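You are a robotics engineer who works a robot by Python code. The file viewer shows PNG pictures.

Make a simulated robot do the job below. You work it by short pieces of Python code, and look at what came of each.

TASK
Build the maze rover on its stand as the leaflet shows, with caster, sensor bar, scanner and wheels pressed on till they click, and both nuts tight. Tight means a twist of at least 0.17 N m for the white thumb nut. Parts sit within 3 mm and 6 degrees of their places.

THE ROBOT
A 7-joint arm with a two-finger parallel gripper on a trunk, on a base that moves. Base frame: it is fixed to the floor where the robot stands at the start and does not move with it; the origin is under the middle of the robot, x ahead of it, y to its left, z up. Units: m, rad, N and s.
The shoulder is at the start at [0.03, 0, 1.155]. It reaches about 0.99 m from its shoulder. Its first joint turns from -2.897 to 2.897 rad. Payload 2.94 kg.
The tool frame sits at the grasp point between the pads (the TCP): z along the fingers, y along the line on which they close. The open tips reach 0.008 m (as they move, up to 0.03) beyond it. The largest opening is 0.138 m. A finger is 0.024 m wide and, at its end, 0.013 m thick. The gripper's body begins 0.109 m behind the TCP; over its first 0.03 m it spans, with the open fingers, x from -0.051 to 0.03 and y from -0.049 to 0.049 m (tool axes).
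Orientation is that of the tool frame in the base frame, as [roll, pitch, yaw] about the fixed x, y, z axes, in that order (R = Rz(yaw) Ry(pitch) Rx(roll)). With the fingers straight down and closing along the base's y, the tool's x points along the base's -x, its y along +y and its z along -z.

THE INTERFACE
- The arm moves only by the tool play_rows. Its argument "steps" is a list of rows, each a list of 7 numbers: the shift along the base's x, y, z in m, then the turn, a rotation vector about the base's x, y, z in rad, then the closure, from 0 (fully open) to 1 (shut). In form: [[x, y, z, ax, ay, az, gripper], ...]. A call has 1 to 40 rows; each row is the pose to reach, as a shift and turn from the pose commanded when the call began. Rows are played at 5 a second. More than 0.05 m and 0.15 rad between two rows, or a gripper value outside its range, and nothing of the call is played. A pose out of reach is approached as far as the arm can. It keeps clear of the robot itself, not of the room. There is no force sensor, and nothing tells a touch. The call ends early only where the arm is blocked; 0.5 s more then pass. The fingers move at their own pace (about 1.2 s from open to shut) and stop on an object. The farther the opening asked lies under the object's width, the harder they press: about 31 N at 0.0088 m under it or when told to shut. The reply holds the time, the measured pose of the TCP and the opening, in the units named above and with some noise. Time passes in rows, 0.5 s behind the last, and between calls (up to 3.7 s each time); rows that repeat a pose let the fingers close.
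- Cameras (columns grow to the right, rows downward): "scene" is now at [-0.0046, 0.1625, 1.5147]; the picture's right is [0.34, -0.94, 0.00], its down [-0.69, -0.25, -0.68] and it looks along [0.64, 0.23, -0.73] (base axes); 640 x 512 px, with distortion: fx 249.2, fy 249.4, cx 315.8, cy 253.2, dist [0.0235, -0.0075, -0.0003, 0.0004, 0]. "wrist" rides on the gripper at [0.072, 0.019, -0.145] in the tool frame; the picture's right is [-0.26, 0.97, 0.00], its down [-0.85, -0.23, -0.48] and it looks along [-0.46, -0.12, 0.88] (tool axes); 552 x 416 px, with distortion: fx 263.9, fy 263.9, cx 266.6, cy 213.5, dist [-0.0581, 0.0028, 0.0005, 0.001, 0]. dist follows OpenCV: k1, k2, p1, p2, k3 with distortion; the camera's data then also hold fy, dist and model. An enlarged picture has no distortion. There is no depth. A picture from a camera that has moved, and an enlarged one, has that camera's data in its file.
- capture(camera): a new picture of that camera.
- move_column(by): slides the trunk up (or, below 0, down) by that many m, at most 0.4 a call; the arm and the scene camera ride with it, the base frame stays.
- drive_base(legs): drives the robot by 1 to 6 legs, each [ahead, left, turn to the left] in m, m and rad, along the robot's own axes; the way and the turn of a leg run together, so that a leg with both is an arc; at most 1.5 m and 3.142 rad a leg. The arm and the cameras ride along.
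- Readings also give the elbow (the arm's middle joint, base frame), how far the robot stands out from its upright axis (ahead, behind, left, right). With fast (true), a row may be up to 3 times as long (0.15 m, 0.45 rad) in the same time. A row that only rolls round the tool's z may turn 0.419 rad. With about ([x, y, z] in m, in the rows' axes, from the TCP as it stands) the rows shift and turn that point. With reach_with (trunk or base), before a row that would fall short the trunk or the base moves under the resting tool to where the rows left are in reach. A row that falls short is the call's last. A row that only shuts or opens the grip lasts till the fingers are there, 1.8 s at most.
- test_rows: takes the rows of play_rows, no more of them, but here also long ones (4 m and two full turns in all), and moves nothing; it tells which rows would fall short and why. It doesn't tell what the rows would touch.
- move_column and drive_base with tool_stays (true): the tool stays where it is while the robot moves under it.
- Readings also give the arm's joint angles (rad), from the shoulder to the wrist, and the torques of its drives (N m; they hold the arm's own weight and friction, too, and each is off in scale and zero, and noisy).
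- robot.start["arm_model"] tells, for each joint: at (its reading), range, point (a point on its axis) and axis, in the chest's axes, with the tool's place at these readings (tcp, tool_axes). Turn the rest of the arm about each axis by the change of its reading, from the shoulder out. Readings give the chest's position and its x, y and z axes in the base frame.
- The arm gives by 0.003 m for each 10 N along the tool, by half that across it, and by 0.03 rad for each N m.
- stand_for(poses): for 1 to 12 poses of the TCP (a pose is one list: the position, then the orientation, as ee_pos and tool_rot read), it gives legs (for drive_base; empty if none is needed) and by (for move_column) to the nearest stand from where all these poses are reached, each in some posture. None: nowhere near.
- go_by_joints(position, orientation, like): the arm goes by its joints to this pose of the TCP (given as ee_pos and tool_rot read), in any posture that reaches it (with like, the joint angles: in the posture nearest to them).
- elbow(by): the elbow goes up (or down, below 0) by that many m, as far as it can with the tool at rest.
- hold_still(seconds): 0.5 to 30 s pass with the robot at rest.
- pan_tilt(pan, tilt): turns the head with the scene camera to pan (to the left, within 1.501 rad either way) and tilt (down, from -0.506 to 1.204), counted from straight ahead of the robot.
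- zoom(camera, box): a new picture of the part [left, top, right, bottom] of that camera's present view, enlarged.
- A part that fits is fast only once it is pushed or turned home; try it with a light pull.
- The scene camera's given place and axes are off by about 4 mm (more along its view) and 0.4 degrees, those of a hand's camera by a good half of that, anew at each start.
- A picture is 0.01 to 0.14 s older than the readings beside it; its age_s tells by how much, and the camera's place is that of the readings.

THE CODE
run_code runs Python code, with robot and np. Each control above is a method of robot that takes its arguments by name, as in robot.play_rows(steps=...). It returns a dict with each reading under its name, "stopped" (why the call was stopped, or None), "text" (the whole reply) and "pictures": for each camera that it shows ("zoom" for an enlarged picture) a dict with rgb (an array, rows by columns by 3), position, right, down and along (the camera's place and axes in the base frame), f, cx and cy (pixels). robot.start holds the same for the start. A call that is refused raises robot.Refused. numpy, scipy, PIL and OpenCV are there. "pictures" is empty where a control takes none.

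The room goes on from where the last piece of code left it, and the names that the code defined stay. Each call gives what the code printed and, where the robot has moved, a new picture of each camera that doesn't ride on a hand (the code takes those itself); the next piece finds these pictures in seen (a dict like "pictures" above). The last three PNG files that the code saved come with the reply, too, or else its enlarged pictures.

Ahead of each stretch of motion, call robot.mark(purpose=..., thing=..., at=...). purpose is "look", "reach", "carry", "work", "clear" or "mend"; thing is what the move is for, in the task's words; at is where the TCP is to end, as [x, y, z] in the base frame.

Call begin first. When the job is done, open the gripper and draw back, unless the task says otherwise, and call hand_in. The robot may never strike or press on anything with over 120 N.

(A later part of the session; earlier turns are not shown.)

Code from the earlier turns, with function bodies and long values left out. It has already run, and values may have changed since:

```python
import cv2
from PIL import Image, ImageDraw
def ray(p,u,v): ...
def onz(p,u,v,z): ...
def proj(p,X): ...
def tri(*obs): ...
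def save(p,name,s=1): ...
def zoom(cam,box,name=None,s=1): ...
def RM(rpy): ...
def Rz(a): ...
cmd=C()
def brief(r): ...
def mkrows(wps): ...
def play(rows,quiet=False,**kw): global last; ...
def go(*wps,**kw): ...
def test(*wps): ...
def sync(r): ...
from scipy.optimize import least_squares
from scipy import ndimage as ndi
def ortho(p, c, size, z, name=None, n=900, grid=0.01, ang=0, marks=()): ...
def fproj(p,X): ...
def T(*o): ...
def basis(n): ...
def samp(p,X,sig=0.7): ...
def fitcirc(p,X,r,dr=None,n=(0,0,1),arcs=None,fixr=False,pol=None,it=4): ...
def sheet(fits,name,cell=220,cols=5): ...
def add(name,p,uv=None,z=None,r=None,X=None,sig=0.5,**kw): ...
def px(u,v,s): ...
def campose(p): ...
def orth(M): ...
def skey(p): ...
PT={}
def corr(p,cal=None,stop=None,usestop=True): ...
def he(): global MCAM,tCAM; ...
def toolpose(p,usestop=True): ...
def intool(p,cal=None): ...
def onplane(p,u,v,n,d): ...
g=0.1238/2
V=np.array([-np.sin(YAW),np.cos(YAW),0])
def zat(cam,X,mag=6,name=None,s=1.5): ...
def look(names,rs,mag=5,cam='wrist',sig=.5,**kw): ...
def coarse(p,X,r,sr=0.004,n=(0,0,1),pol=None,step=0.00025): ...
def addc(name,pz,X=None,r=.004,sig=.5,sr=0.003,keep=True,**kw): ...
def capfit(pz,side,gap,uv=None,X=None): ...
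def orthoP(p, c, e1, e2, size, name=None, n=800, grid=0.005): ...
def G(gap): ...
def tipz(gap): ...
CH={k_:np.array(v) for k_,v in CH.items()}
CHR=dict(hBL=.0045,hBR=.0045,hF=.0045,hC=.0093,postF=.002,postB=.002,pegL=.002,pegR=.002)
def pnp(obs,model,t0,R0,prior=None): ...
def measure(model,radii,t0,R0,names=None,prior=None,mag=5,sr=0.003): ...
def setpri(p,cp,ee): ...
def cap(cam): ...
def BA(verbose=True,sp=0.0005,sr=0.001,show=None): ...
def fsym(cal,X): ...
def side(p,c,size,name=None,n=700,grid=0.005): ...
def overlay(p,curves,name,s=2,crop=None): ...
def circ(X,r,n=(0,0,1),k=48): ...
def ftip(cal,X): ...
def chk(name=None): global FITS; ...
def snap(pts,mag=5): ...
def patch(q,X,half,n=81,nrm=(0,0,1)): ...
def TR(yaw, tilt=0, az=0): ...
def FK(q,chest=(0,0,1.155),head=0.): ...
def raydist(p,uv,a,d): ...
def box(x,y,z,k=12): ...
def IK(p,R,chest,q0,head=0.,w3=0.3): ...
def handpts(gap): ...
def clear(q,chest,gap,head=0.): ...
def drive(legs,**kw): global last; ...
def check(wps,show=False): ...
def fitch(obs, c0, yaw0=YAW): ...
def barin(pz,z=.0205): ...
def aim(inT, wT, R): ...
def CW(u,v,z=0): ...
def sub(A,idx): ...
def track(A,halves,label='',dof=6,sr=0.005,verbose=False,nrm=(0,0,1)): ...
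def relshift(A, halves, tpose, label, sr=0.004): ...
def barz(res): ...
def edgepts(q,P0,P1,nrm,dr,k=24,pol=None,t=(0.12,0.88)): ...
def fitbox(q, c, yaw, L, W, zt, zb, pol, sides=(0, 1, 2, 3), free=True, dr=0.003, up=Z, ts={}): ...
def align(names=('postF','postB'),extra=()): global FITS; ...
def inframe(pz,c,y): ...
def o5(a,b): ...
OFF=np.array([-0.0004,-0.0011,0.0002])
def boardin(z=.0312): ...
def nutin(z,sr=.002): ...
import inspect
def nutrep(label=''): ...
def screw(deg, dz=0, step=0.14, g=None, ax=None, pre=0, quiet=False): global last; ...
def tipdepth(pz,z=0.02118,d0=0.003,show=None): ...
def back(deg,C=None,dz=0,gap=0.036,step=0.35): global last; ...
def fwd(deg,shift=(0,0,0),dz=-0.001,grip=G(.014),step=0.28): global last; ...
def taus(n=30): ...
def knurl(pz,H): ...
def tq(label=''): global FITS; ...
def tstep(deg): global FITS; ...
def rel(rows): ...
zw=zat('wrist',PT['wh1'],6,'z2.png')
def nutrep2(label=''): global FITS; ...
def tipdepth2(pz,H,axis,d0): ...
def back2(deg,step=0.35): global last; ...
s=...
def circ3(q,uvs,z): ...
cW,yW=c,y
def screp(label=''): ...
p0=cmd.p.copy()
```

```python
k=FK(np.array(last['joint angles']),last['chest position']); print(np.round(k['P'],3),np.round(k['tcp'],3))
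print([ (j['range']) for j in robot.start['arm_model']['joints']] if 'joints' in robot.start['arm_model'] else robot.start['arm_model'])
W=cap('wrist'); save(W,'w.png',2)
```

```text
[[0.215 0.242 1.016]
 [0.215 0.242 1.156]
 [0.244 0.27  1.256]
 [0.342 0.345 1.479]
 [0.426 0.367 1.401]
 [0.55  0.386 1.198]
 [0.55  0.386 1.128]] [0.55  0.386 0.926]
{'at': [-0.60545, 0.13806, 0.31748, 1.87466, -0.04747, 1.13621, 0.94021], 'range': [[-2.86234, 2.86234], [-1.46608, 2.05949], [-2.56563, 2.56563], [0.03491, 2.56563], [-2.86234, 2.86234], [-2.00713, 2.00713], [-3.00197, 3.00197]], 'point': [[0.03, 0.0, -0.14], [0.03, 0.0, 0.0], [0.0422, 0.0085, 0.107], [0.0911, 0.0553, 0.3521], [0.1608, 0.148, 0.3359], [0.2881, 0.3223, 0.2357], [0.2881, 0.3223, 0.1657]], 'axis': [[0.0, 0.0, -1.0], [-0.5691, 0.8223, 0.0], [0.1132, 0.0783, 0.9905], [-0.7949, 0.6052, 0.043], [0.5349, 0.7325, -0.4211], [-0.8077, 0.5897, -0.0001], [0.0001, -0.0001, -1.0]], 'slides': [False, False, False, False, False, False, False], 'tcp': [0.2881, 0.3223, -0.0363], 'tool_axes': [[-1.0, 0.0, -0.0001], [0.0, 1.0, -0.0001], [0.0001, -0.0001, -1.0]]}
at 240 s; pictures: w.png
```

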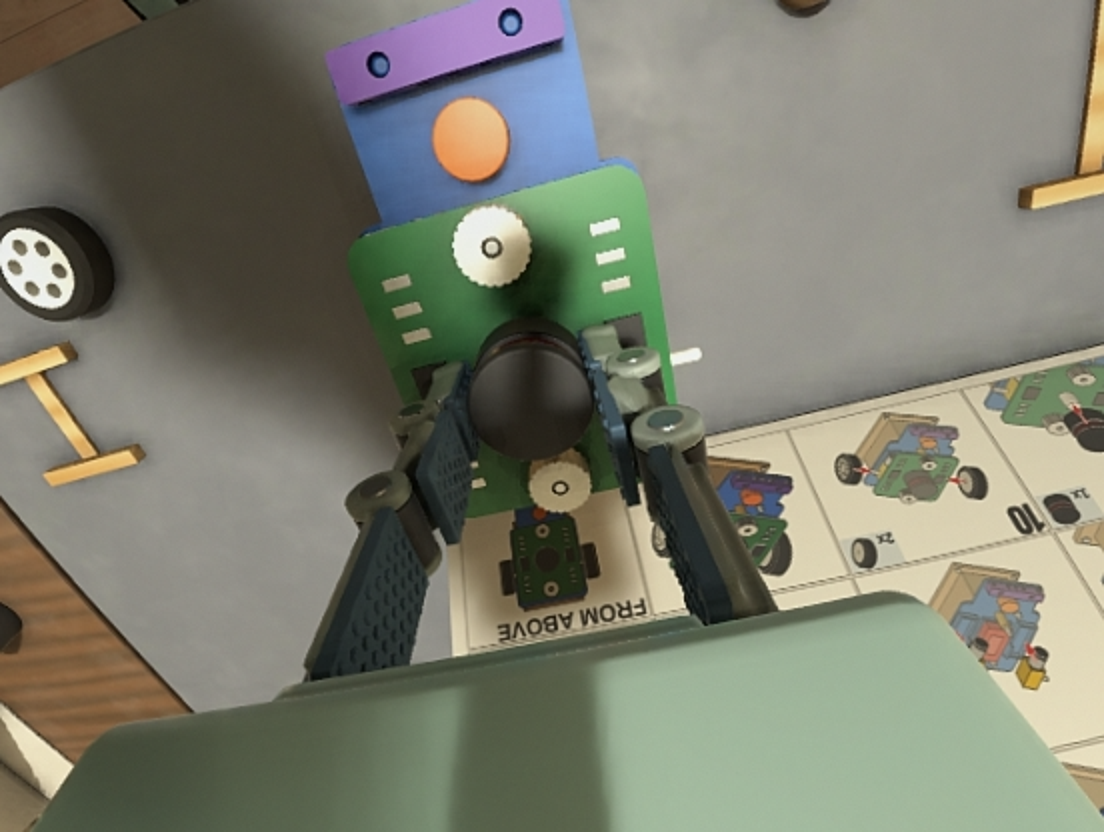

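```python
za=zoom('wrist',[228,245,320,314],'l1.png',2); zb=zoom('wrist',[0,95,92,164],'l2.png',1.7); zc=zoom('wrist',[0,165,110,248],'l3.png',1.7)
for z_ in (za,zb,zc): z_['cam']='wrist'
```

```text
at 240 s; pictures: l1.png, l2.png, l3.png
```

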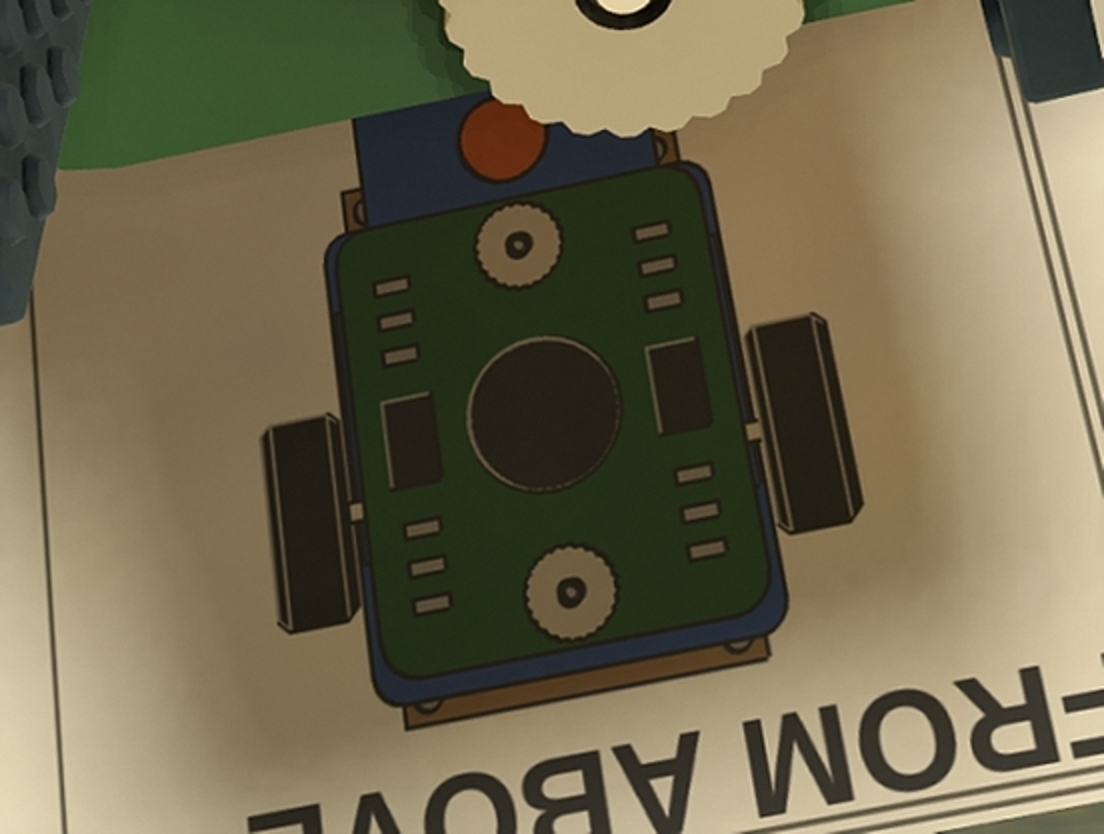

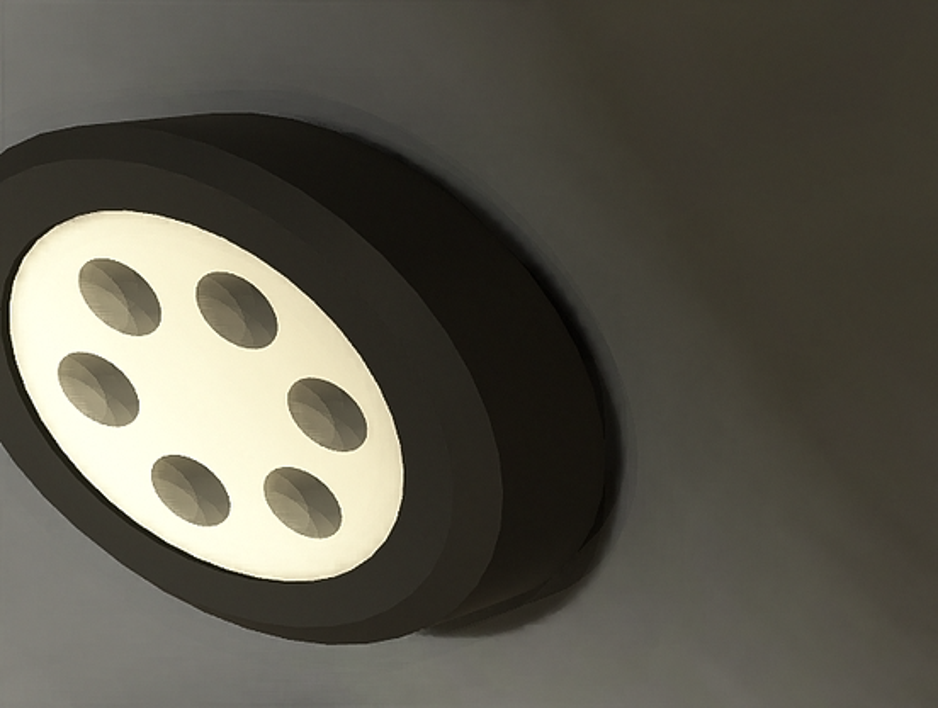

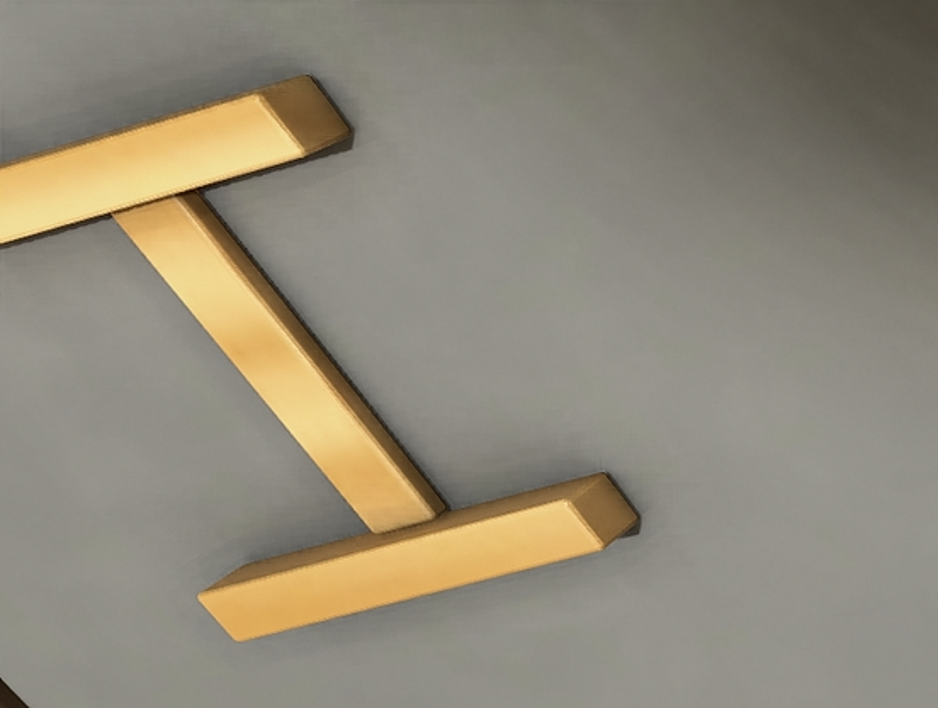

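```python
q=corr(zc)
def vert(q,b,tp_,s):
    B=onz(q,b[0]/s,b[1]/s,0.8); r=least_squares(lambda h:fproj(q,B+[0,0,h[0]])[0]-np.array(tp_)/s,[.01]); return np.round(B,4),np.round(r.x,4),np.round(r.fun,1)
for b,tp_ in [((309,74),(262,94)),((352,135),(303,155)),((606,473),(568,500)),((640,520),(603,548)),((245,565),(198,597))]: print(vert(q,b,tp_,1.7))
q=corr(zb); FITS=[]
fw=addc('hub',zb,PT['wh1'],r=.0196,sr=.003,keep=False); print(fw['X'],fw['r'])
# overlay a model
def wheelov(q,C,a,rings,name,s=2):
    im=cv2.resize(np.clip((q['rgb']/255.)**0.55*255,0,255).astype(np.uint8),None,fx=s,fy=s,interpolation=cv2.INTER_CUBIC); e1,e2,n=basis(a); th=np.linspace(0,2*np.pi,73)
    for (d,r),col in zip(rings,[(255,0,0),(0,255,0),(0,128,255),(255,255,0),(255,0,255),(0,255,255)]):
        for u in fproj(q,C+d*np.array(a)+r*(np.cos(th)[:,None]*e1+np.sin(th)[:,None]*e2)): cv2.circle(im,(int((u[0]+.5)*s),int((u[1]+.5)*s)),1,col,-1)
    Image.fromarray(im).save(name)
wheelov(q,fw['X'],np.array([0,0,-1.]),[(0,.0196),(-.001,.0252),(.0015,.028),(.0185,.028)],'o.png')
```

```text
(array([0.5169, 0.1211, 0.8   ]), array([0.0084]), array([-0.2, -0.6]))
(array([0.5266, 0.1215, 0.8   ]), array([0.0088]), array([0.4, 0.9]))
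(array([0.5871, 0.1263, 0.8   ]), array([0.0088]), array([0.4, 0.5]))
(array([0.5964, 0.1268, 0.8   ]), array([0.0089]), array([0.4, 0.5]))
(array([0.5919, 0.057 , 0.8   ]), array([0.0093]), array([-0.4, -0.6]))
[0.4758 0.1464 0.8206] 0.01965558405253644
at 240 s; pictures: o.png
```

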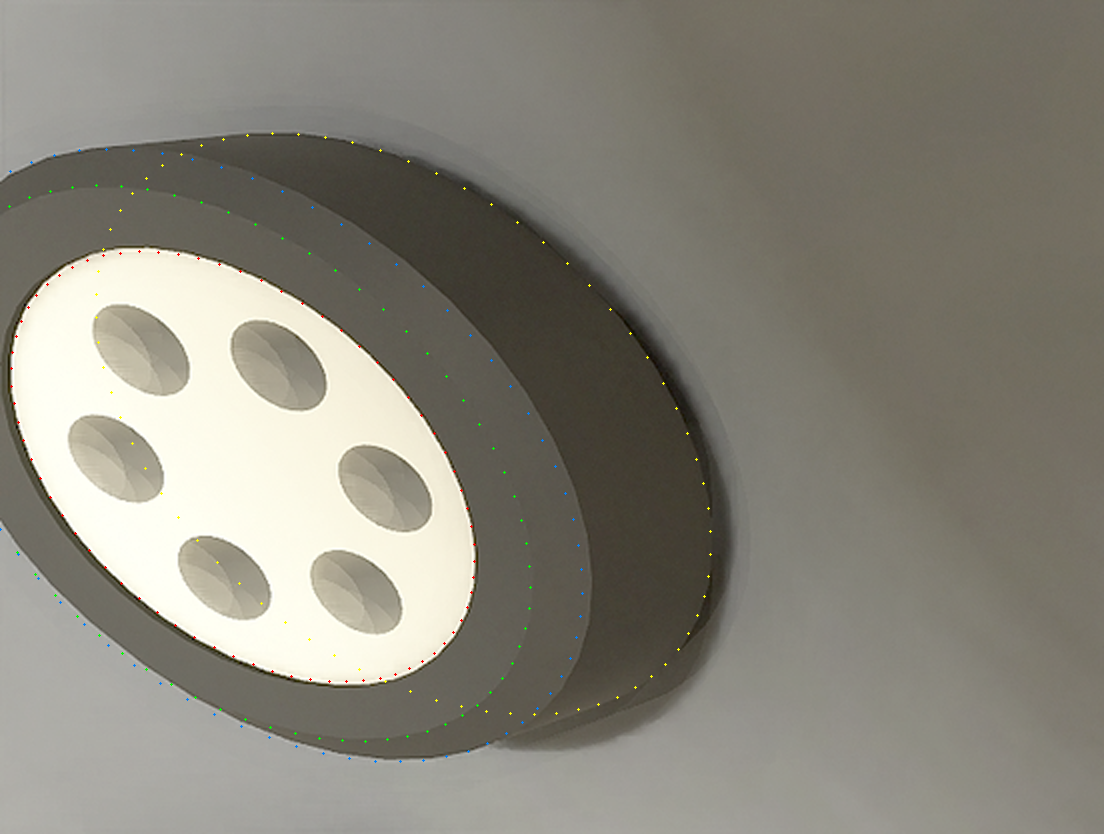

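```python
from scipy.spatial import cKDTree
def solid(u,v,z,st=0.005):
    g=np.meshgrid(*[np.linspace(a,b,max(2,int(np.ceil((b-a)/st))+1)) for a,b in (u,v,z)]); return np.stack([x.ravel() for x in g],1)
rov=np.vstack([solid((-.062,.075),(-.055,.055),(-.064,.027)),solid((-.118,-.06),(-.036,.036),(-.02,.013)),solid((-.061,.061),(-.013,.013),(.027,.038)),solid((-.021,.021),(-.021,.021),(.027,.058))])
rov=cW+Rz(yW).apply(rov)
oth=np.vstack([solid((.513,.597),(.052,.127),(.8,.809)),solid((.425,.545),(.625,.71),(.8,.815)),solid((.41,.445),(.51,.545),(.8,.825))])
RK=cKDTree(rov); OK_=cKDTree(oth)
def clear2(q,chest,gap,head=0.):
    c=clear(q,chest,gap,head); k=FK(q,chest,head); H=k['tcp']+handpts(gap)@k['R'].T; w=k['P'][5]
    wr=w+np.linspace(0,.1,11)[:,None]*k['R'][:,2]; fa=w-np.linspace(0,.35,36)[:,None]*k['A'][4]
    c['hand_rov']=RK.query(H)[0].min(); c['hand_oth']=OK_.query(H)[0].min(); c['arm_rov']=RK.query(np.vstack([wr,fa]))[0].min()-.045; c['arm_low']=min(wr[:,2].min(),fa[:,2].min())-.045
    return c
def check2(wps,show=False,w3=0.05):
    q=np.array(last['joint angles']); worst={}; ch=last['chest position']; hd=np.arctan2(last['chest axes'][0][1],last['chest axes'][0][0]); qs=[]
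    for p,R,g in mkrows(wps):
        q,e=IK(p,R,ch,q,hd,w3); c=clear2(q,ch,.1377*(1-g),hd); c['-ik']=-e; qs.append(q)
        if show: print(np.round(p,3),np.round(q,2),{k_:round(float(v),3) for k_,v in c.items() if k_ in('hand_leaf','hand_rov','hand_oth','low','arm_rov','-ik')})
        for k_,v in c.items(): worst[k_]=min(worst.get(k_,9),round(float(v),3))
    print(worst,'q end',np.round(q,2)); test(*wps)
AL=40
WC=np.array([-0.0055,0,0.0245]); WA_=np.array([-np.sin(np.radians(AL)),0,np.cos(np.radians(AL))]); WB=WC+0.0105*WA_
W1=np.array([0.476,0.148,0.8105]); W2=np.array([0.860,0.2335,0.8105])
Rp1=TR(90,AL,-90); Rm1=TR(90,90-AL,90)
print(Rp1.apply(WA_),Rm1.apply(WA_),V)
pp1=aim(WC,W1,Rp1); SH1=cW+Rz(yW).apply([.0158,-.066,.0115]); pm1=aim(WB,SH1,Rm1)
g70=G(.070)
wps=[(cmd.p+[0,0,0.04],None,G(.056),0.02),(np.array([0.525,0.30,0.96]),TR(40,15,-90),g70,0.03),(pp1+[0,0.02,0.05],TR(85,38,-90),None,0.03),(pp1,Rp1,None,0.02),(pp1+[0,0,0.04],None,G(.056),0.02),
     (pm1-V*0.09+[-0.02,0,0.01],TR(90,20,90),None,0.03),(pm1-V*0.03,Rm1,None,0.03),(pm1+V*0.01,Rm1,None,0.03)]
check2(wps,True)
```

```text
[ 0.  0. -1.] [-0.0732  0.9973  0.    ] [-0.0732  0.9973  0.    ]
[0.55  0.388 0.947] [-0.41  0.3  -0.    2.24  0.    0.6   0.34] {'hand_leaf': 0.137, 'low': 0.917, 'hand_rov': 0.0, 'hand_oth': 0.157, 'arm_rov': 0.152, '-ik': -0.0}
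[0.55  0.388 0.967] [-0.41  0.26 -0.    2.23  0.    0.66  0.34] {'hand_leaf': 0.147, 'low': 0.938, 'hand_rov': 0.016, 'hand_oth': 0.166, 'arm_rov': 0.172, '-ik': -0.0}
[0.546 0.373 0.966] [-0.4   0.25 -0.    2.24 -0.06  0.68  0.26] {'hand_leaf': 0.148, 'low': 0.935, 'hand_rov': 0.013, 'hand_oth': 0.169, 'arm_rov': 0.171, '-ik': -0.0}
[0.541 0.358 0.965] [-0.4   0.25 -0.    2.25 -0.12  0.69  0.19] {'hand_leaf': 0.149, 'low': 0.932, 'hand_rov': 0.01, 'hand_oth': 0.174, 'arm_rov': 0.169, '-ik': -0.0}
[0.537 0.344 0.964] [-0.4   0.25 -0.    2.27 -0.18  0.7   0.12] {'hand_leaf': 0.149, 'low': 0.929, 'hand_rov': 0.007, 'hand_oth': 0.182, 'arm_rov': 0.167, '-ik': -0.0}
[0.533 0.329 0.962] [-0.4   0.24 -0.    2.29 -0.25  0.7   0.06] {'hand_leaf': 0.151, 'low': 0.926, 'hand_rov': 0.009, 'hand_oth': 0.189, 'arm_rov': 0.165, '-ik': -0.0}
[0.529 0.315 0.961] [-0.4   0.23 -0.    2.32 -0.32  0.7   0.  ] {'hand_leaf': 0.153, 'low': 0.924, 'hand_rov': 0.024, 'hand_oth': 0.192, 'arm_rov': 0.162, '-ik': -0.0}
[0.525 0.3   0.96 ] [-0.4   0.22 -0.    2.35 -0.39  0.69 -0.05] {'hand_leaf': 0.156, 'low': 0.921, 'hand_rov': 0.03, 'hand_oth': 0.184, 'arm_rov': 0.16, '-ik': -0.0}
[0.518 0.283 0.949] [-0.39  0.26 -0.    2.37 -0.47  0.69 -0.09] {'hand_leaf': 0.159, 'low': 0.91, 'hand_rov': 0.025, 'hand_oth': 0.167, 'arm_rov': 0.148, '-ik': -0.0}
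[0.511 0.266 0.938] [-0.39  0.3  -0.    2.39 -0.56  0.69 -0.12] {'hand_leaf': 0.164, 'low': 0.899, 'hand_rov': 0.042, 'hand_oth': 0.149, 'arm_rov': 0.136, '-ik': -0.0}
[0.504 0.248 0.927] [-0.39  0.34 -0.    2.42 -0.66  0.68 -0.13] {'hand_leaf': 0.168, 'low': 0.888, 'hand_rov': 0.059, 'hand_oth': 0.133, 'arm_rov': 0.124, '-ik': -0.0}
[0.497 0.231 0.916] [-0.4   0.38 -0.    2.45 -0.77  0.68 -0.12] {'hand_leaf': 0.171, 'low': 0.878, 'hand_rov': 0.076, 'hand_oth': 0.116, 'arm_rov': 0.113, '-ik': -0.0}
[0.489 0.214 0.905] [-0.4   0.43 -0.    2.48 -0.89  0.67 -0.1 ] {'hand_leaf': 0.176, 'low': 0.868, 'hand_rov': 0.078, 'hand_oth': 0.099, 'arm_rov': 0.104, '-ik': -0.0}
[0.482 0.197 0.894] [-0.4   0.49 -0.    2.51 -1.03  0.67 -0.05] {'hand_leaf': 0.181, 'low': 0.859, 'hand_rov': 0.073, 'hand_oth': 0.082, 'arm_rov': 0.098, '-ik': -0.0}
[0.475 0.18  0.883] [-0.4   0.55 -0.    2.54 -1.19  0.68  0.01] {'hand_leaf': 0.187, 'low': 0.851, 'hand_rov': 0.064, 'hand_oth': 0.064, 'arm_rov': 0.092, '-ik': -0.0}
[0.475 0.173 0.866] [-0.38  0.62 -0.    2.53 -1.27  0.67  0.08] {'hand_leaf': 0.183, 'low': 0.835, 'hand_rov': 0.055, 'hand_oth': 0.047, 'arm_rov': 0.077, '-ik': -0.0}
[0.475 0.166 0.849] [-0.37  0.69 -0.    2.52 -1.36  0.67  0.14] {'hand_leaf': 0.178, 'low': 0.819, 'hand_rov': 0.048, 'hand_oth': 0.03, 'arm_rov': 0.064, '-ik': -0.0}
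[0.475 0.16  0.833] [-0.36  0.76 -0.    2.5  -1.44  0.67  0.19] {'hand_leaf': 0.174, 'low': 0.804, 'hand_rov': 0.04, 'hand_oth': 0.013, 'arm_rov': 0.052, '-ik': -0.0}
[0.475 0.16  0.853] [-0.36  0.69 -0.    2.53 -1.37  0.68  0.11] {'hand_leaf': 0.185, 'low': 0.823, 'hand_rov': 0.053, 'hand_oth': 0.028, 'arm_rov': 0.068, '-ik': -0.0}
[0.475 0.16  0.873] [-0.36  0.61 -0.    2.55 -1.3   0.69  0.02] {'hand_leaf': 0.196, 'low': 0.843, 'hand_rov': 0.065, 'hand_oth': 0.042, 'arm_rov': 0.085, '-ik': -0.0}
[0.486 0.165 0.876] [-0.26  0.52  0.    2.55 -1.27  0.59 -0.13] {'hand_leaf': 0.19, 'low': 0.845, 'hand_rov': 0.08, 'hand_oth': 0.049, 'arm_rov': 0.104, '-ik': -0.0}
[0.496 0.17  0.879] [-0.15  0.45  0.    2.54 -1.17  0.47 -0.35] {'hand_leaf': 0.181, 'low': 0.847, 'hand_rov': 0.095, 'hand_oth': 0.052, 'arm_rov': 0.123, '-ik': -0.0}
[0.507 0.175 0.882] [-0.05  0.4   0.    2.51 -0.96  0.38 -0.67] {'hand_leaf': 0.173, 'low': 0.85, 'hand_rov': 0.111, 'hand_oth': 0.056, 'arm_rov': 0.141, '-ik': -0.0}
[0.517 0.18  0.885] [ 0.05  0.38  0.    2.47 -0.58  0.32 -1.14] {'hand_leaf': 0.164, 'low': 0.854, 'hand_rov': 0.126, 'hand_oth': 0.06, 'arm_rov': 0.158, '-ik': -0.0}
[0.527 0.185 0.888] [ 0.15  0.38  0.    2.42 -0.13  0.34 -1.67] {'hand_leaf': 0.156, 'low': 0.858, 'hand_rov': 0.131, 'hand_oth': 0.066, 'arm_rov': 0.173, '-ik': -0.0}
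[0.538 0.19  0.891] [ 0.23  0.4   0.    2.36  0.21  0.41 -2.07] {'hand_leaf': 0.147, 'low': 0.861, 'hand_rov': 0.126, 'hand_oth': 0.073, 'arm_rov': 0.187, '-ik': -0.0}
[0.548 0.195 0.894] [ 0.3   0.44  0.    2.3   0.41  0.53 -2.32] {'hand_leaf': 0.136, 'low': 0.863, 'hand_rov': 0.118, 'hand_oth': 0.08, 'arm_rov': 0.199, '-ik': -0.0}
[0.559 0.2   0.897] [ 0.37  0.49  0.    2.23  0.54  0.65 -2.48] {'hand_leaf': 0.126, 'low': 0.865, 'hand_rov': 0.111, 'hand_oth': 0.089, 'arm_rov': 0.209, '-ik': -0.0}
[0.563 0.215 0.895] [ 0.4   0.55  0.    2.18  0.65  0.75 -2.6 ] {'hand_leaf': 0.112, 'low': 0.863, 'hand_rov': 0.093, 'hand_oth': 0.103, 'arm_rov': 0.207, '-ik': -0.0}
[0.567 0.23  0.892] [ 0.43  0.63  0.    2.14  0.73  0.85 -2.7 ] {'hand_leaf': 0.099, 'low': 0.861, 'hand_rov': 0.076, 'hand_oth': 0.115, 'arm_rov': 0.202, '-ik': -0.0}
[0.571 0.245 0.89 ] [ 0.46  0.71  0.    2.09  0.8   0.95 -2.77] {'hand_leaf': 0.089, 'low': 0.86, 'hand_rov': 0.059, 'hand_oth': 0.114, 'arm_rov': 0.195, '-ik': -0.0}
[0.574 0.26  0.887] [ 0.47  0.79  0.    2.04  0.85  1.06 -2.84] {'hand_leaf': 0.077, 'low': 0.859, 'hand_rov': 0.043, 'hand_oth': 0.09, 'arm_rov': 0.187, '-ik': -0.0}
[0.573 0.28  0.887] [ 0.43  0.78  0.    2.07  0.9   1.03 -2.85] {'hand_leaf': 0.071, 'low': 0.859, 'hand_rov': 0.023, 'hand_oth': 0.09, 'arm_rov': 0.169, '-ik': -0.0}
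[0.572 0.299 0.887] [ 0.39  0.77  0.    2.1   0.95  1.01 -2.86] {'hand_leaf': 0.067, 'low': 0.859, 'hand_rov': 0.003, 'hand_oth': 0.09, 'arm_rov': 0.152, '-ik': -0.0}
{'hand_leaf': 0.067, 'fore_leaf': 0.25, 'wrist_leaf': 0.18, 'wall': 0.345, 'low': 0.804, 'hand_rov': 0.0, 'hand_oth': 0.013, 'arm_rov': 0.052, 'arm_low': 0.92, '-ik': -0.0} q end [ 0.39  0.77  0.    2.1   0.95  1.01 -2.86]
every row is in reach
at 240 s; pictures: scene
```

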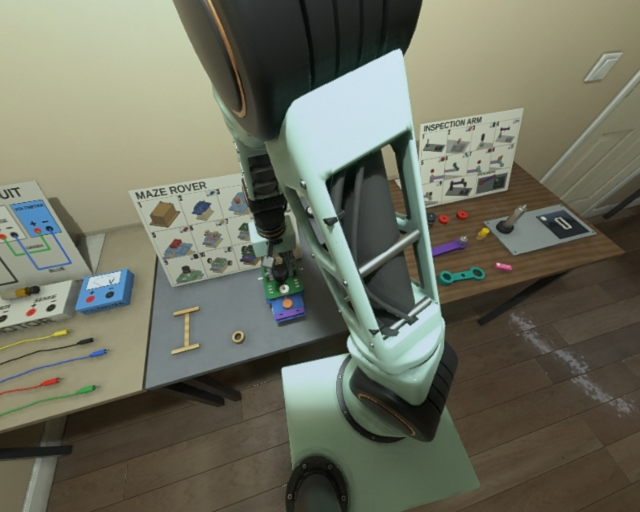

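```python
robot.mark(purpose='clear',thing='scanner',at=[0.55,0.388,0.97])
go((p0+[-0.0005,-0.0009,-0.0190],None,None,0.0016),(None,None,G(.056)),quiet=True)
W=cap('wrist'); tp,tR=toolpose(W); zat('wrist',tp+tR.apply([0,0,.012]),2.2,'z0.png',1.3)
pp1c=pp1-OFF
wps=[(cmd.p+[0,0,0.045],None,None,0.0225),(np.array([0.535,0.32,0.975]),TR(30,10,-90),g70,0.03,.149),(np.array([0.505,0.22,0.92]),TR(70,28,-90),None,0.03,.149),(pp1c+[0.004,0.008,0.042],TR(88,39,-90),None,0.025,.149),(pp1c+[0,0,0.028],Rp1,None,0.02)]
check2(wps)
print(robot.test_rows(steps=rel(mkrows(wps)))['text'])
```

```text
{'hand_leaf': 0.137, 'fore_leaf': 0.259, 'wrist_leaf': 0.206, 'wall': 0.365, 'low': 0.831, 'hand_rov': 0.001, 'hand_oth': 0.035, 'arm_rov': 0.074, 'arm_low': 0.947, '-ik': -0.0} q end [-0.36  0.66 -0.    2.53 -1.34  0.69  0.07]
every row is in reach
every row is in reach
at 241 s; pictures: scene, z0.png
```

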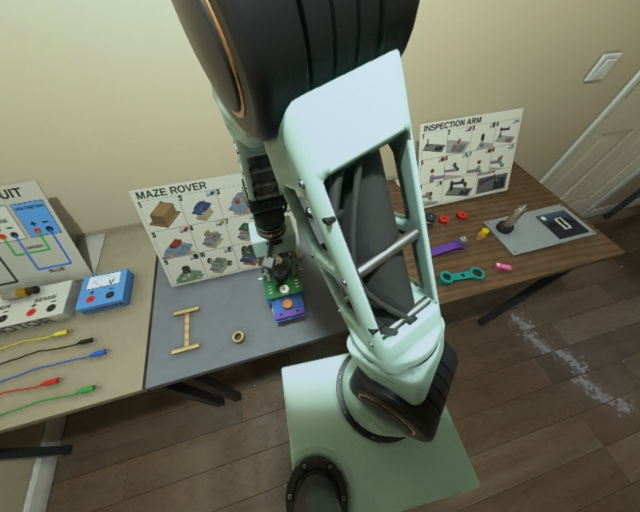

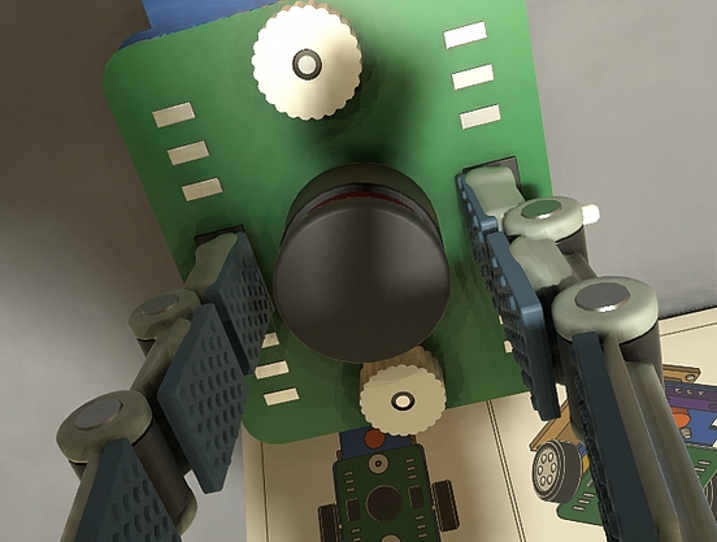

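```python
go(wps[0],quiet=True)
robot.mark(purpose='reach',thing='wheel',at=[float(v) for v in pp1c])
go(wps[1])
W,c,y=align(('n1','barA','barB')); save(W,'w.png',1.5); print(c,np.degrees(y)); Wa,ca,ya=W,c,y
zsh1=zat('wrist',SH1+V*0.005,6,'z.png'); zmo1=zat('wrist',SH1+V*0.012,3.2,'z2.png')
```

```text
t 243.3 pos [0.5342, 0.3197, 0.9755] err mm [-0.8 -0.3  0.5] rot err deg [ 0.03 -0.25  0.26] gap 0.07 stopped None
   q [-0.796, 0.208, -0.452, 2.309, -0.122, 0.693, -0.155] tau [-0.88, -9.39, -1.11, -5.67, -0.31, 0.14, 0.03]
   extra {"joints allow a turn about the tool's z of": [4.363, -2.967]}
res [-0.5  3.2 -0.5 -0.6  1.5 -0.3]
[0.5495 0.3857 0.864 ] 3.639243063127591
at 243 s; pictures: scene, w.png, z.png, z2.png
```

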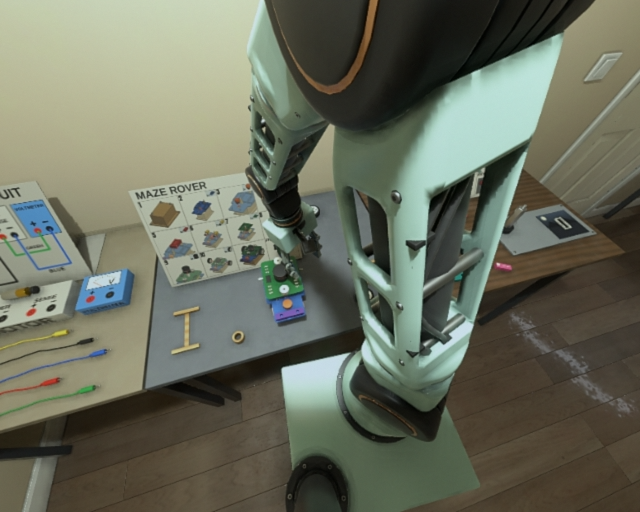

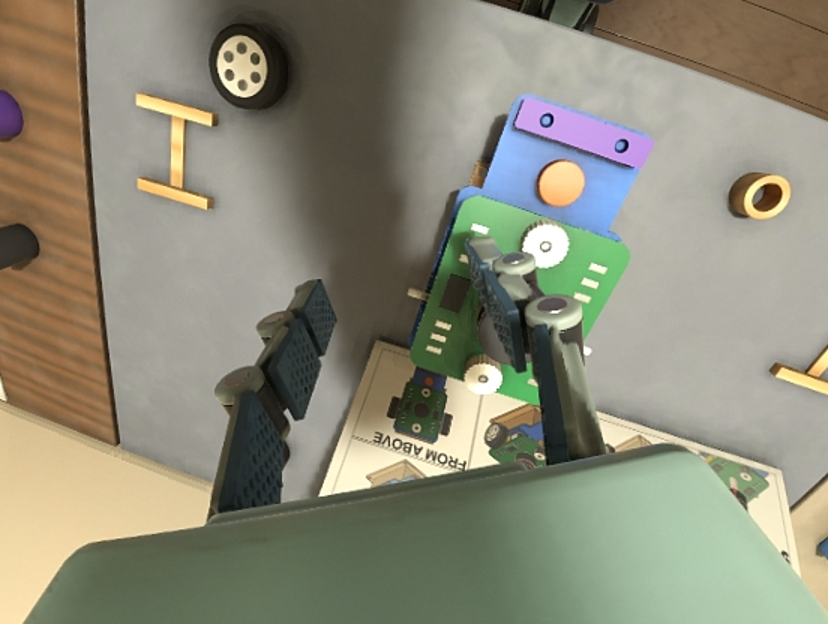

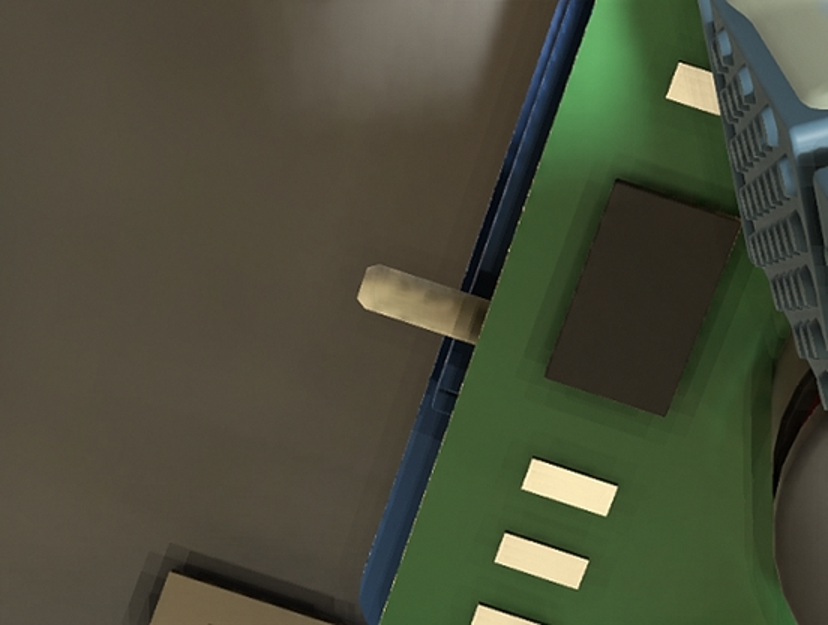

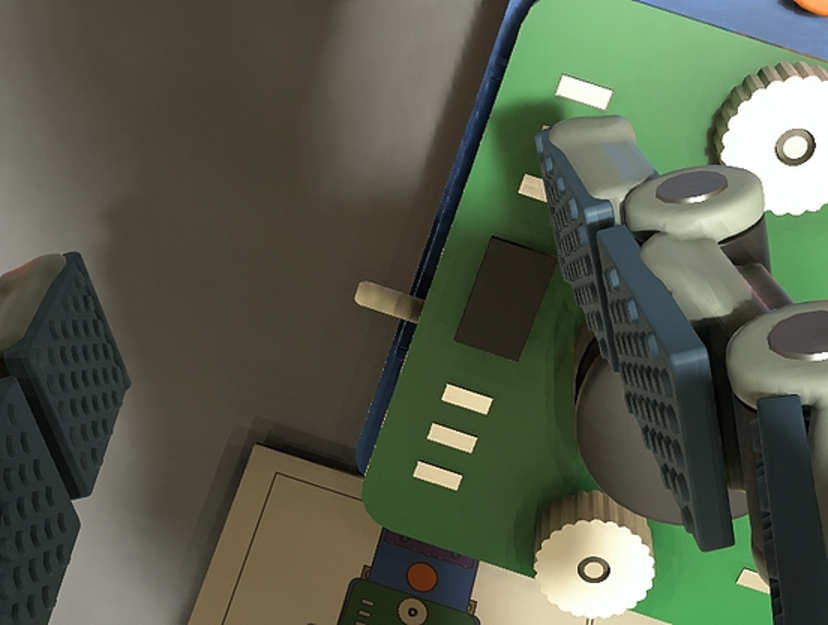

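```python
W,c,y=align(('n1','n2')); print(c,np.degrees(y)); ca,ya=c,y
qa=inframe(zsh1,c,y); print('cam in chassis',np.round(qa['position'],3))
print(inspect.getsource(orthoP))
def shaftfit(q,side,u0=.016,z0=.0115,r=.0027,vs=(.0565,.064)):
    # silhouette edges of the shaft (along v) seen from this camera: returns the direction constraint on (u,z)
    o=q['position']; res=[]
    for v in np.linspace(*vs,9):
        X=np.array([u0,side*v,z0]); d=X-o; d[1]=0; d/=np.linalg.norm(d); n=np.array([d[2],0,-d[0]]); n*=np.sign(n[0]) if abs(n[0])>abs(n[2]) else np.sign(n[2])
        s=np.linspace(-.005,.005,201); I=samp(q,X+s[:,None]*n); g=np.linalg.norm(ndi.gaussian_filter1d(I,2,axis=0,order=1),axis=1)
        a=s[:100][(g[:100]*np.exp(-.5*((s[:100]+r)/.0012)**2)).argmax()]; b=s[100:][(g[100:]*np.exp(-.5*((s[100:]-r)/.0012)**2)).argmax()]
        res.append((v,(a+b)/2,(b-a)/2))
    res=np.array(res); print('normal',np.round(n,3),'offset mm',np.round(res[:,1]*1e3,2),'r',np.round(res[:,2]*1e3,2)); return n,np.median(res[:,1])
nA,oA=shaftfit(qa,-1)
s=np.linspace(-.072,-.058,141); I=samp(qa,np.c_[0*s+.016+oA*nA[0],s,0*s+.0115+oA*nA[2]]).mean(1); g=ndi.gaussian_filter1d(I,2,order=1); print('tip v',s[np.abs(g).argmax()])
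FITS=[]; fw=addc('wh1',zat('wrist',PT['wh1'],6),np.array([0.476,0.148,0.8212]),r=.0197,sr=.003,keep=False); print(fw['X'],fw['r'])
go(*wps[2:])
W=cap('wrist'); save(W,'w.png',1.5); tp,tR=toolpose(W)
zw=zat('wrist',W1,2.8,'z.png')
fw=addc('wh1',zw,np.array([0.476,0.148,0.8212]),r=.0197,sr=.003,keep=False); print(fw['X'],fw['r'], 'centre in tool',np.round(tR.inv().apply(fw['X']-[0,0,.0107]-tp)*1e3,2))
```

```text
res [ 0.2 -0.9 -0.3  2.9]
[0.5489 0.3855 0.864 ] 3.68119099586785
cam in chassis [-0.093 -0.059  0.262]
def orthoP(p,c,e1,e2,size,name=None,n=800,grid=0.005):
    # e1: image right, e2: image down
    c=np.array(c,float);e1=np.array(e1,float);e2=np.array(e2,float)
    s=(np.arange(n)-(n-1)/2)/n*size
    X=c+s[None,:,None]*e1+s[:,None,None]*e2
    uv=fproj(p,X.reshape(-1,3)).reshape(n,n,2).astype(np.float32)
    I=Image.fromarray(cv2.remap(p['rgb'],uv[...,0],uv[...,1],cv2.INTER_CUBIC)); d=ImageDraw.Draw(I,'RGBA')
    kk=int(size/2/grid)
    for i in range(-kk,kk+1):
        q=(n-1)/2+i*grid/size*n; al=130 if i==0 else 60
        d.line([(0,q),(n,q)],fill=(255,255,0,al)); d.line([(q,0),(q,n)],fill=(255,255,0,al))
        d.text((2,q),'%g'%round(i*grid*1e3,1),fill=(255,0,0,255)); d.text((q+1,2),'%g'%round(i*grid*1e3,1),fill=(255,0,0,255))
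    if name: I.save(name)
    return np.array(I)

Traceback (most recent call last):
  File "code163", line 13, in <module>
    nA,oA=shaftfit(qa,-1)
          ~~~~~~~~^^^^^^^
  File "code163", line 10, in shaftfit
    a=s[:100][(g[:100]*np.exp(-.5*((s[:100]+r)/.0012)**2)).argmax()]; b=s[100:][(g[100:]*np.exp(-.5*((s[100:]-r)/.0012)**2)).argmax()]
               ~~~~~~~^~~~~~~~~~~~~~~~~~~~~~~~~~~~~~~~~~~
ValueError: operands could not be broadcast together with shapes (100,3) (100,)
at 243 s; pictures: 1254_zoom.png, 1255_zoom.png
```

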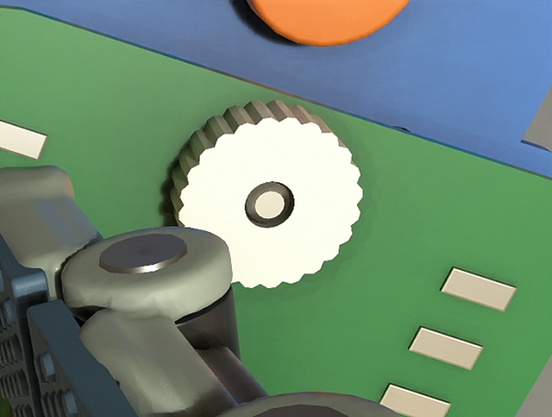

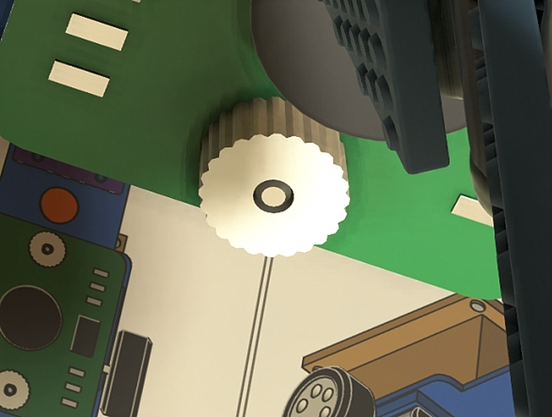

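```python
def fitch4(obs,c0,yaw0):
    def f(x): return np.concatenate([(fproj(corr(q.get('raw',q)),c0+x[:3]+Rz(yaw0+x[3]).apply(CH[n]))[0]-uv)/q['f']*1500 for n,q,uv in obs]+[[x[2]/.001*.3]])
    s=least_squares(f,np.zeros(4),x_scale=1e-3,loss='soft_l1'); print('res',np.round(s.fun,1)); return c0+s.x[:3],yaw0+s.x[3]
def align4(names):
    global FITS; FITS=[]; W=cap('wrist'); obs=[]
    for n in names:
        X=cW+Rz(yW).apply(CH[n]); f=addc(n,zat('wrist',X,6 if CHR[n]<.01 else 4),X,r=CHR[n],sr=.003,dr=.0004,keep=False); obs.append((n,f['p'],f['uv']))
    c,y=fitch4(obs,cW,yW); print(np.round(c,4),round(np.degrees(y),2)); return W,c,y
W,c,y=align4(('n1','n2','barA','barB')); ca,ya=c,y
qa=inframe(zsh1,c,y)
def shaftfit(q,side,u0=.016,z0=.0115,r=.0027,vs=(.0565,.064)):
    o=q['position']; res=[]
    for v in np.linspace(*vs,9):
        X=np.array([u0,side*v,z0]); d=X-o; d[1]=0; d/=np.linalg.norm(d); n=np.array([d[2],0,-d[0]]); n*=np.sign(n[0]) if abs(n[0])>abs(n[2]) else np.sign(n[2])
        s=np.linspace(-.005,.005,201); I=samp(q,X+s[:,None]*n).reshape(-1,3); g=np.linalg.norm(ndi.gaussian_filter1d(I,2,axis=0,order=1),axis=1)
        a=s[:100][(g[:100]*np.exp(-.5*((s[:100]+r)/.0012)**2)).argmax()]; b=s[100:][(g[100:]*np.exp(-.5*((s[100:]-r)/.0012)**2)).argmax()]
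        res.append((v,(a+b)/2,(b-a)/2))
    res=np.array(res); print('normal',np.round(n,3),'offset mm',np.round(res[:,1]*1e3,2),'r',np.round(res[:,2]*1e3,2)); return n,np.median(res[:,1])
nA,oA=shaftfit(qa,-1)
s=np.linspace(-.072,-.058,141); I=samp(qa,np.c_[0*s+.016+oA*nA[0],s,0*s+.0115+oA*nA[2]]).reshape(-1,3).mean(1); g=ndi.gaussian_filter1d(I,2,order=1); print('tip v',s[np.abs(g).argmax()])
FITS=[]; fw=addc('wh1',zat('wrist',PT['wh1'],6),np.array([0.476,0.148,0.8212]),r=.0197,sr=.003,keep=False); print(fw['X'],fw['r'])
orthoP(qa,[.016,-.06,.0115],[0,-1,0],[-1,0,0],.03,'o.png',n=600)
print(shaftfit(inframe(zmo1,c,y),-1))
```

```text
res [-0.5  0.7  0.2 -0.2  0.3 -0.2 -0.  -0.2 -0.6]
[0.5495 0.3859 0.8622] 3.58
normal [ 0.918 -0.     0.398] offset mm [-0.43 -0.43 -0.45 -0.43 -0.43 -0.45 -0.45 -0.45 -0.45] r [2.72 2.72 2.7  2.72 2.72 2.7  2.7  2.7  2.7 ]
tip v -0.0664
[0.4754 0.1485 0.8212] 0.019650447085993037
normal [ 0.918 -0.     0.398] offset mm [-0.45 -0.45 -0.5  -0.5  -0.52 -0.55 -0.57 -0.57 -0.52] r [2.75 2.75 2.75 2.75 2.73 2.75 2.72 2.72 2.68]
(array([ 0.9176, -0.    ,  0.3976]), np.float64(-0.0005249999999999999))
at 243 s; pictures: o.png
```

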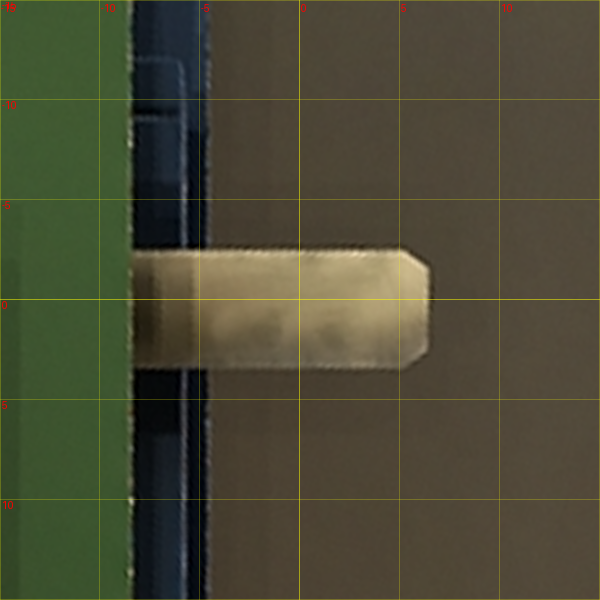

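```python
go(*wps[2:])
W=cap('wrist'); save(W,'w.png',1.5); tp,tR=toolpose(W)
zw=zat('wrist',W1,2.8,'z.png')
fw=addc('wh1',zw,np.array([0.476,0.148,0.8212]),r=.0197,sr=.003,keep=False); print(fw['X'],fw['r'], 'centre in tool',np.round(tR.inv().apply(fw['X']-[0,0,.0107]-tp)*1e3,2),tp)
```

```text
t 245.7 pos [0.4748, 0.1593, 0.8604] err mm [-0.8 -1.3 -0.2] rot err deg [-0.07  0.28  0.01] gap 0.07 stopped None
   q [-0.963, 0.785, -0.614, 2.534, -0.848, 0.3, -0.349] tau [-0.32, -11.38, -3.54, 0.35, -0.27, 1.04, 0.01]
   extra {"joints allow a turn about the tool's z of": [5.411, -2.967]}
[0.4756 0.148  0.8212] 0.019738749013252583 centre in tool [-23.37  -0.15  45.69] [0.4748 0.1594 0.8605]
at 246 s; pictures: scene, w.png, z.png
```

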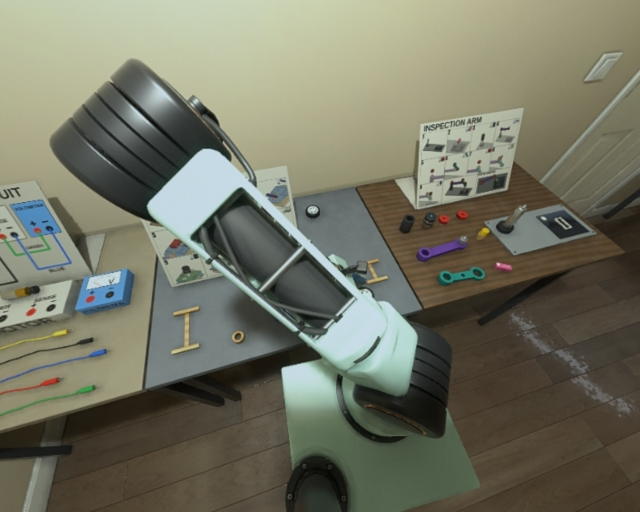

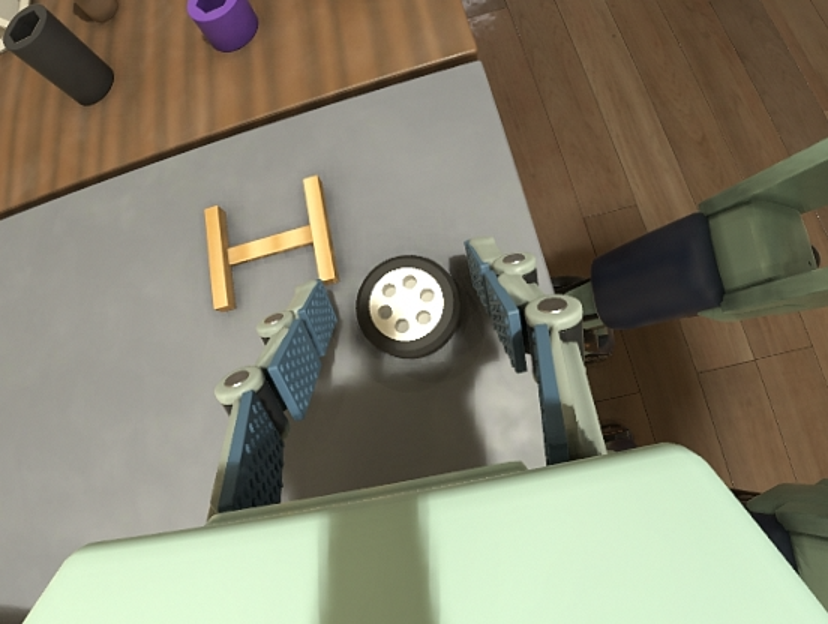

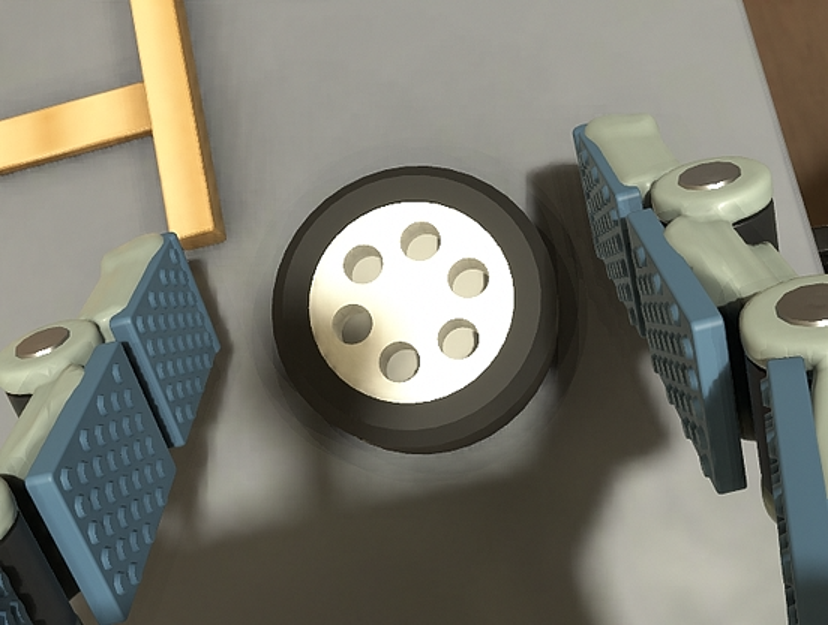

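```python
d=tR.apply(tR.inv().apply(fw['X']-[0,0,.0107]-tp)-WC-[0,0.00015,0]); print(d)
go((cmd.p+d*[1,1,.7],None,G(.066),0.012),(cmd.p+d,None,None,0.005),(None,None,G(.043)),(None,None,None))
W=cap('wrist'); tp,tR=toolpose(W); print(tp,np.degrees((tR*cmd.R.inv()).as_rotvec()))
zw=zat('wrist',tp+tR.apply(WC-0.0107*WA_),3,'z.png'); zwg=zw; Wg=W
FITS=[]
fw=addc('wh1',zw,np.array([0.476,0.148,0.8212]),r=.0197,sr=.003,keep=False); print(fw['X'],fw['r'], 'hub in tool',np.round(tR.inv().apply(fw['X']-tp)*1e3,2),'axis',tR.inv().apply([0,0,-1]))
```

```text
[ 0.0002  0.0001 -0.0277]
t 247.7 pos [0.4745, 0.1608, 0.8337] err mm [-1.2  0.1  0.8] rot err deg [-0.14  0.37  0.06] gap 0.0551 stopped None
   q [-0.969, 0.904, -0.599, 2.501, -0.841, 0.225, -0.295] tau [-0.4, -12.07, -3.74, 0.08, -0.11, 0.92, -0.02]
   extra {"joints allow a turn about the tool's z of": [5.411, -3.142]}
[0.4752 0.1602 0.8332] [-0.1053  0.3712  0.016 ]
[0.4758 0.1481 0.8212] 0.019725217371218507 hub in tool [ 1.58  0.19 17.03] axis [-0.6438 -0.0066  0.7652]
at 248 s; pictures: scene, z.png
```

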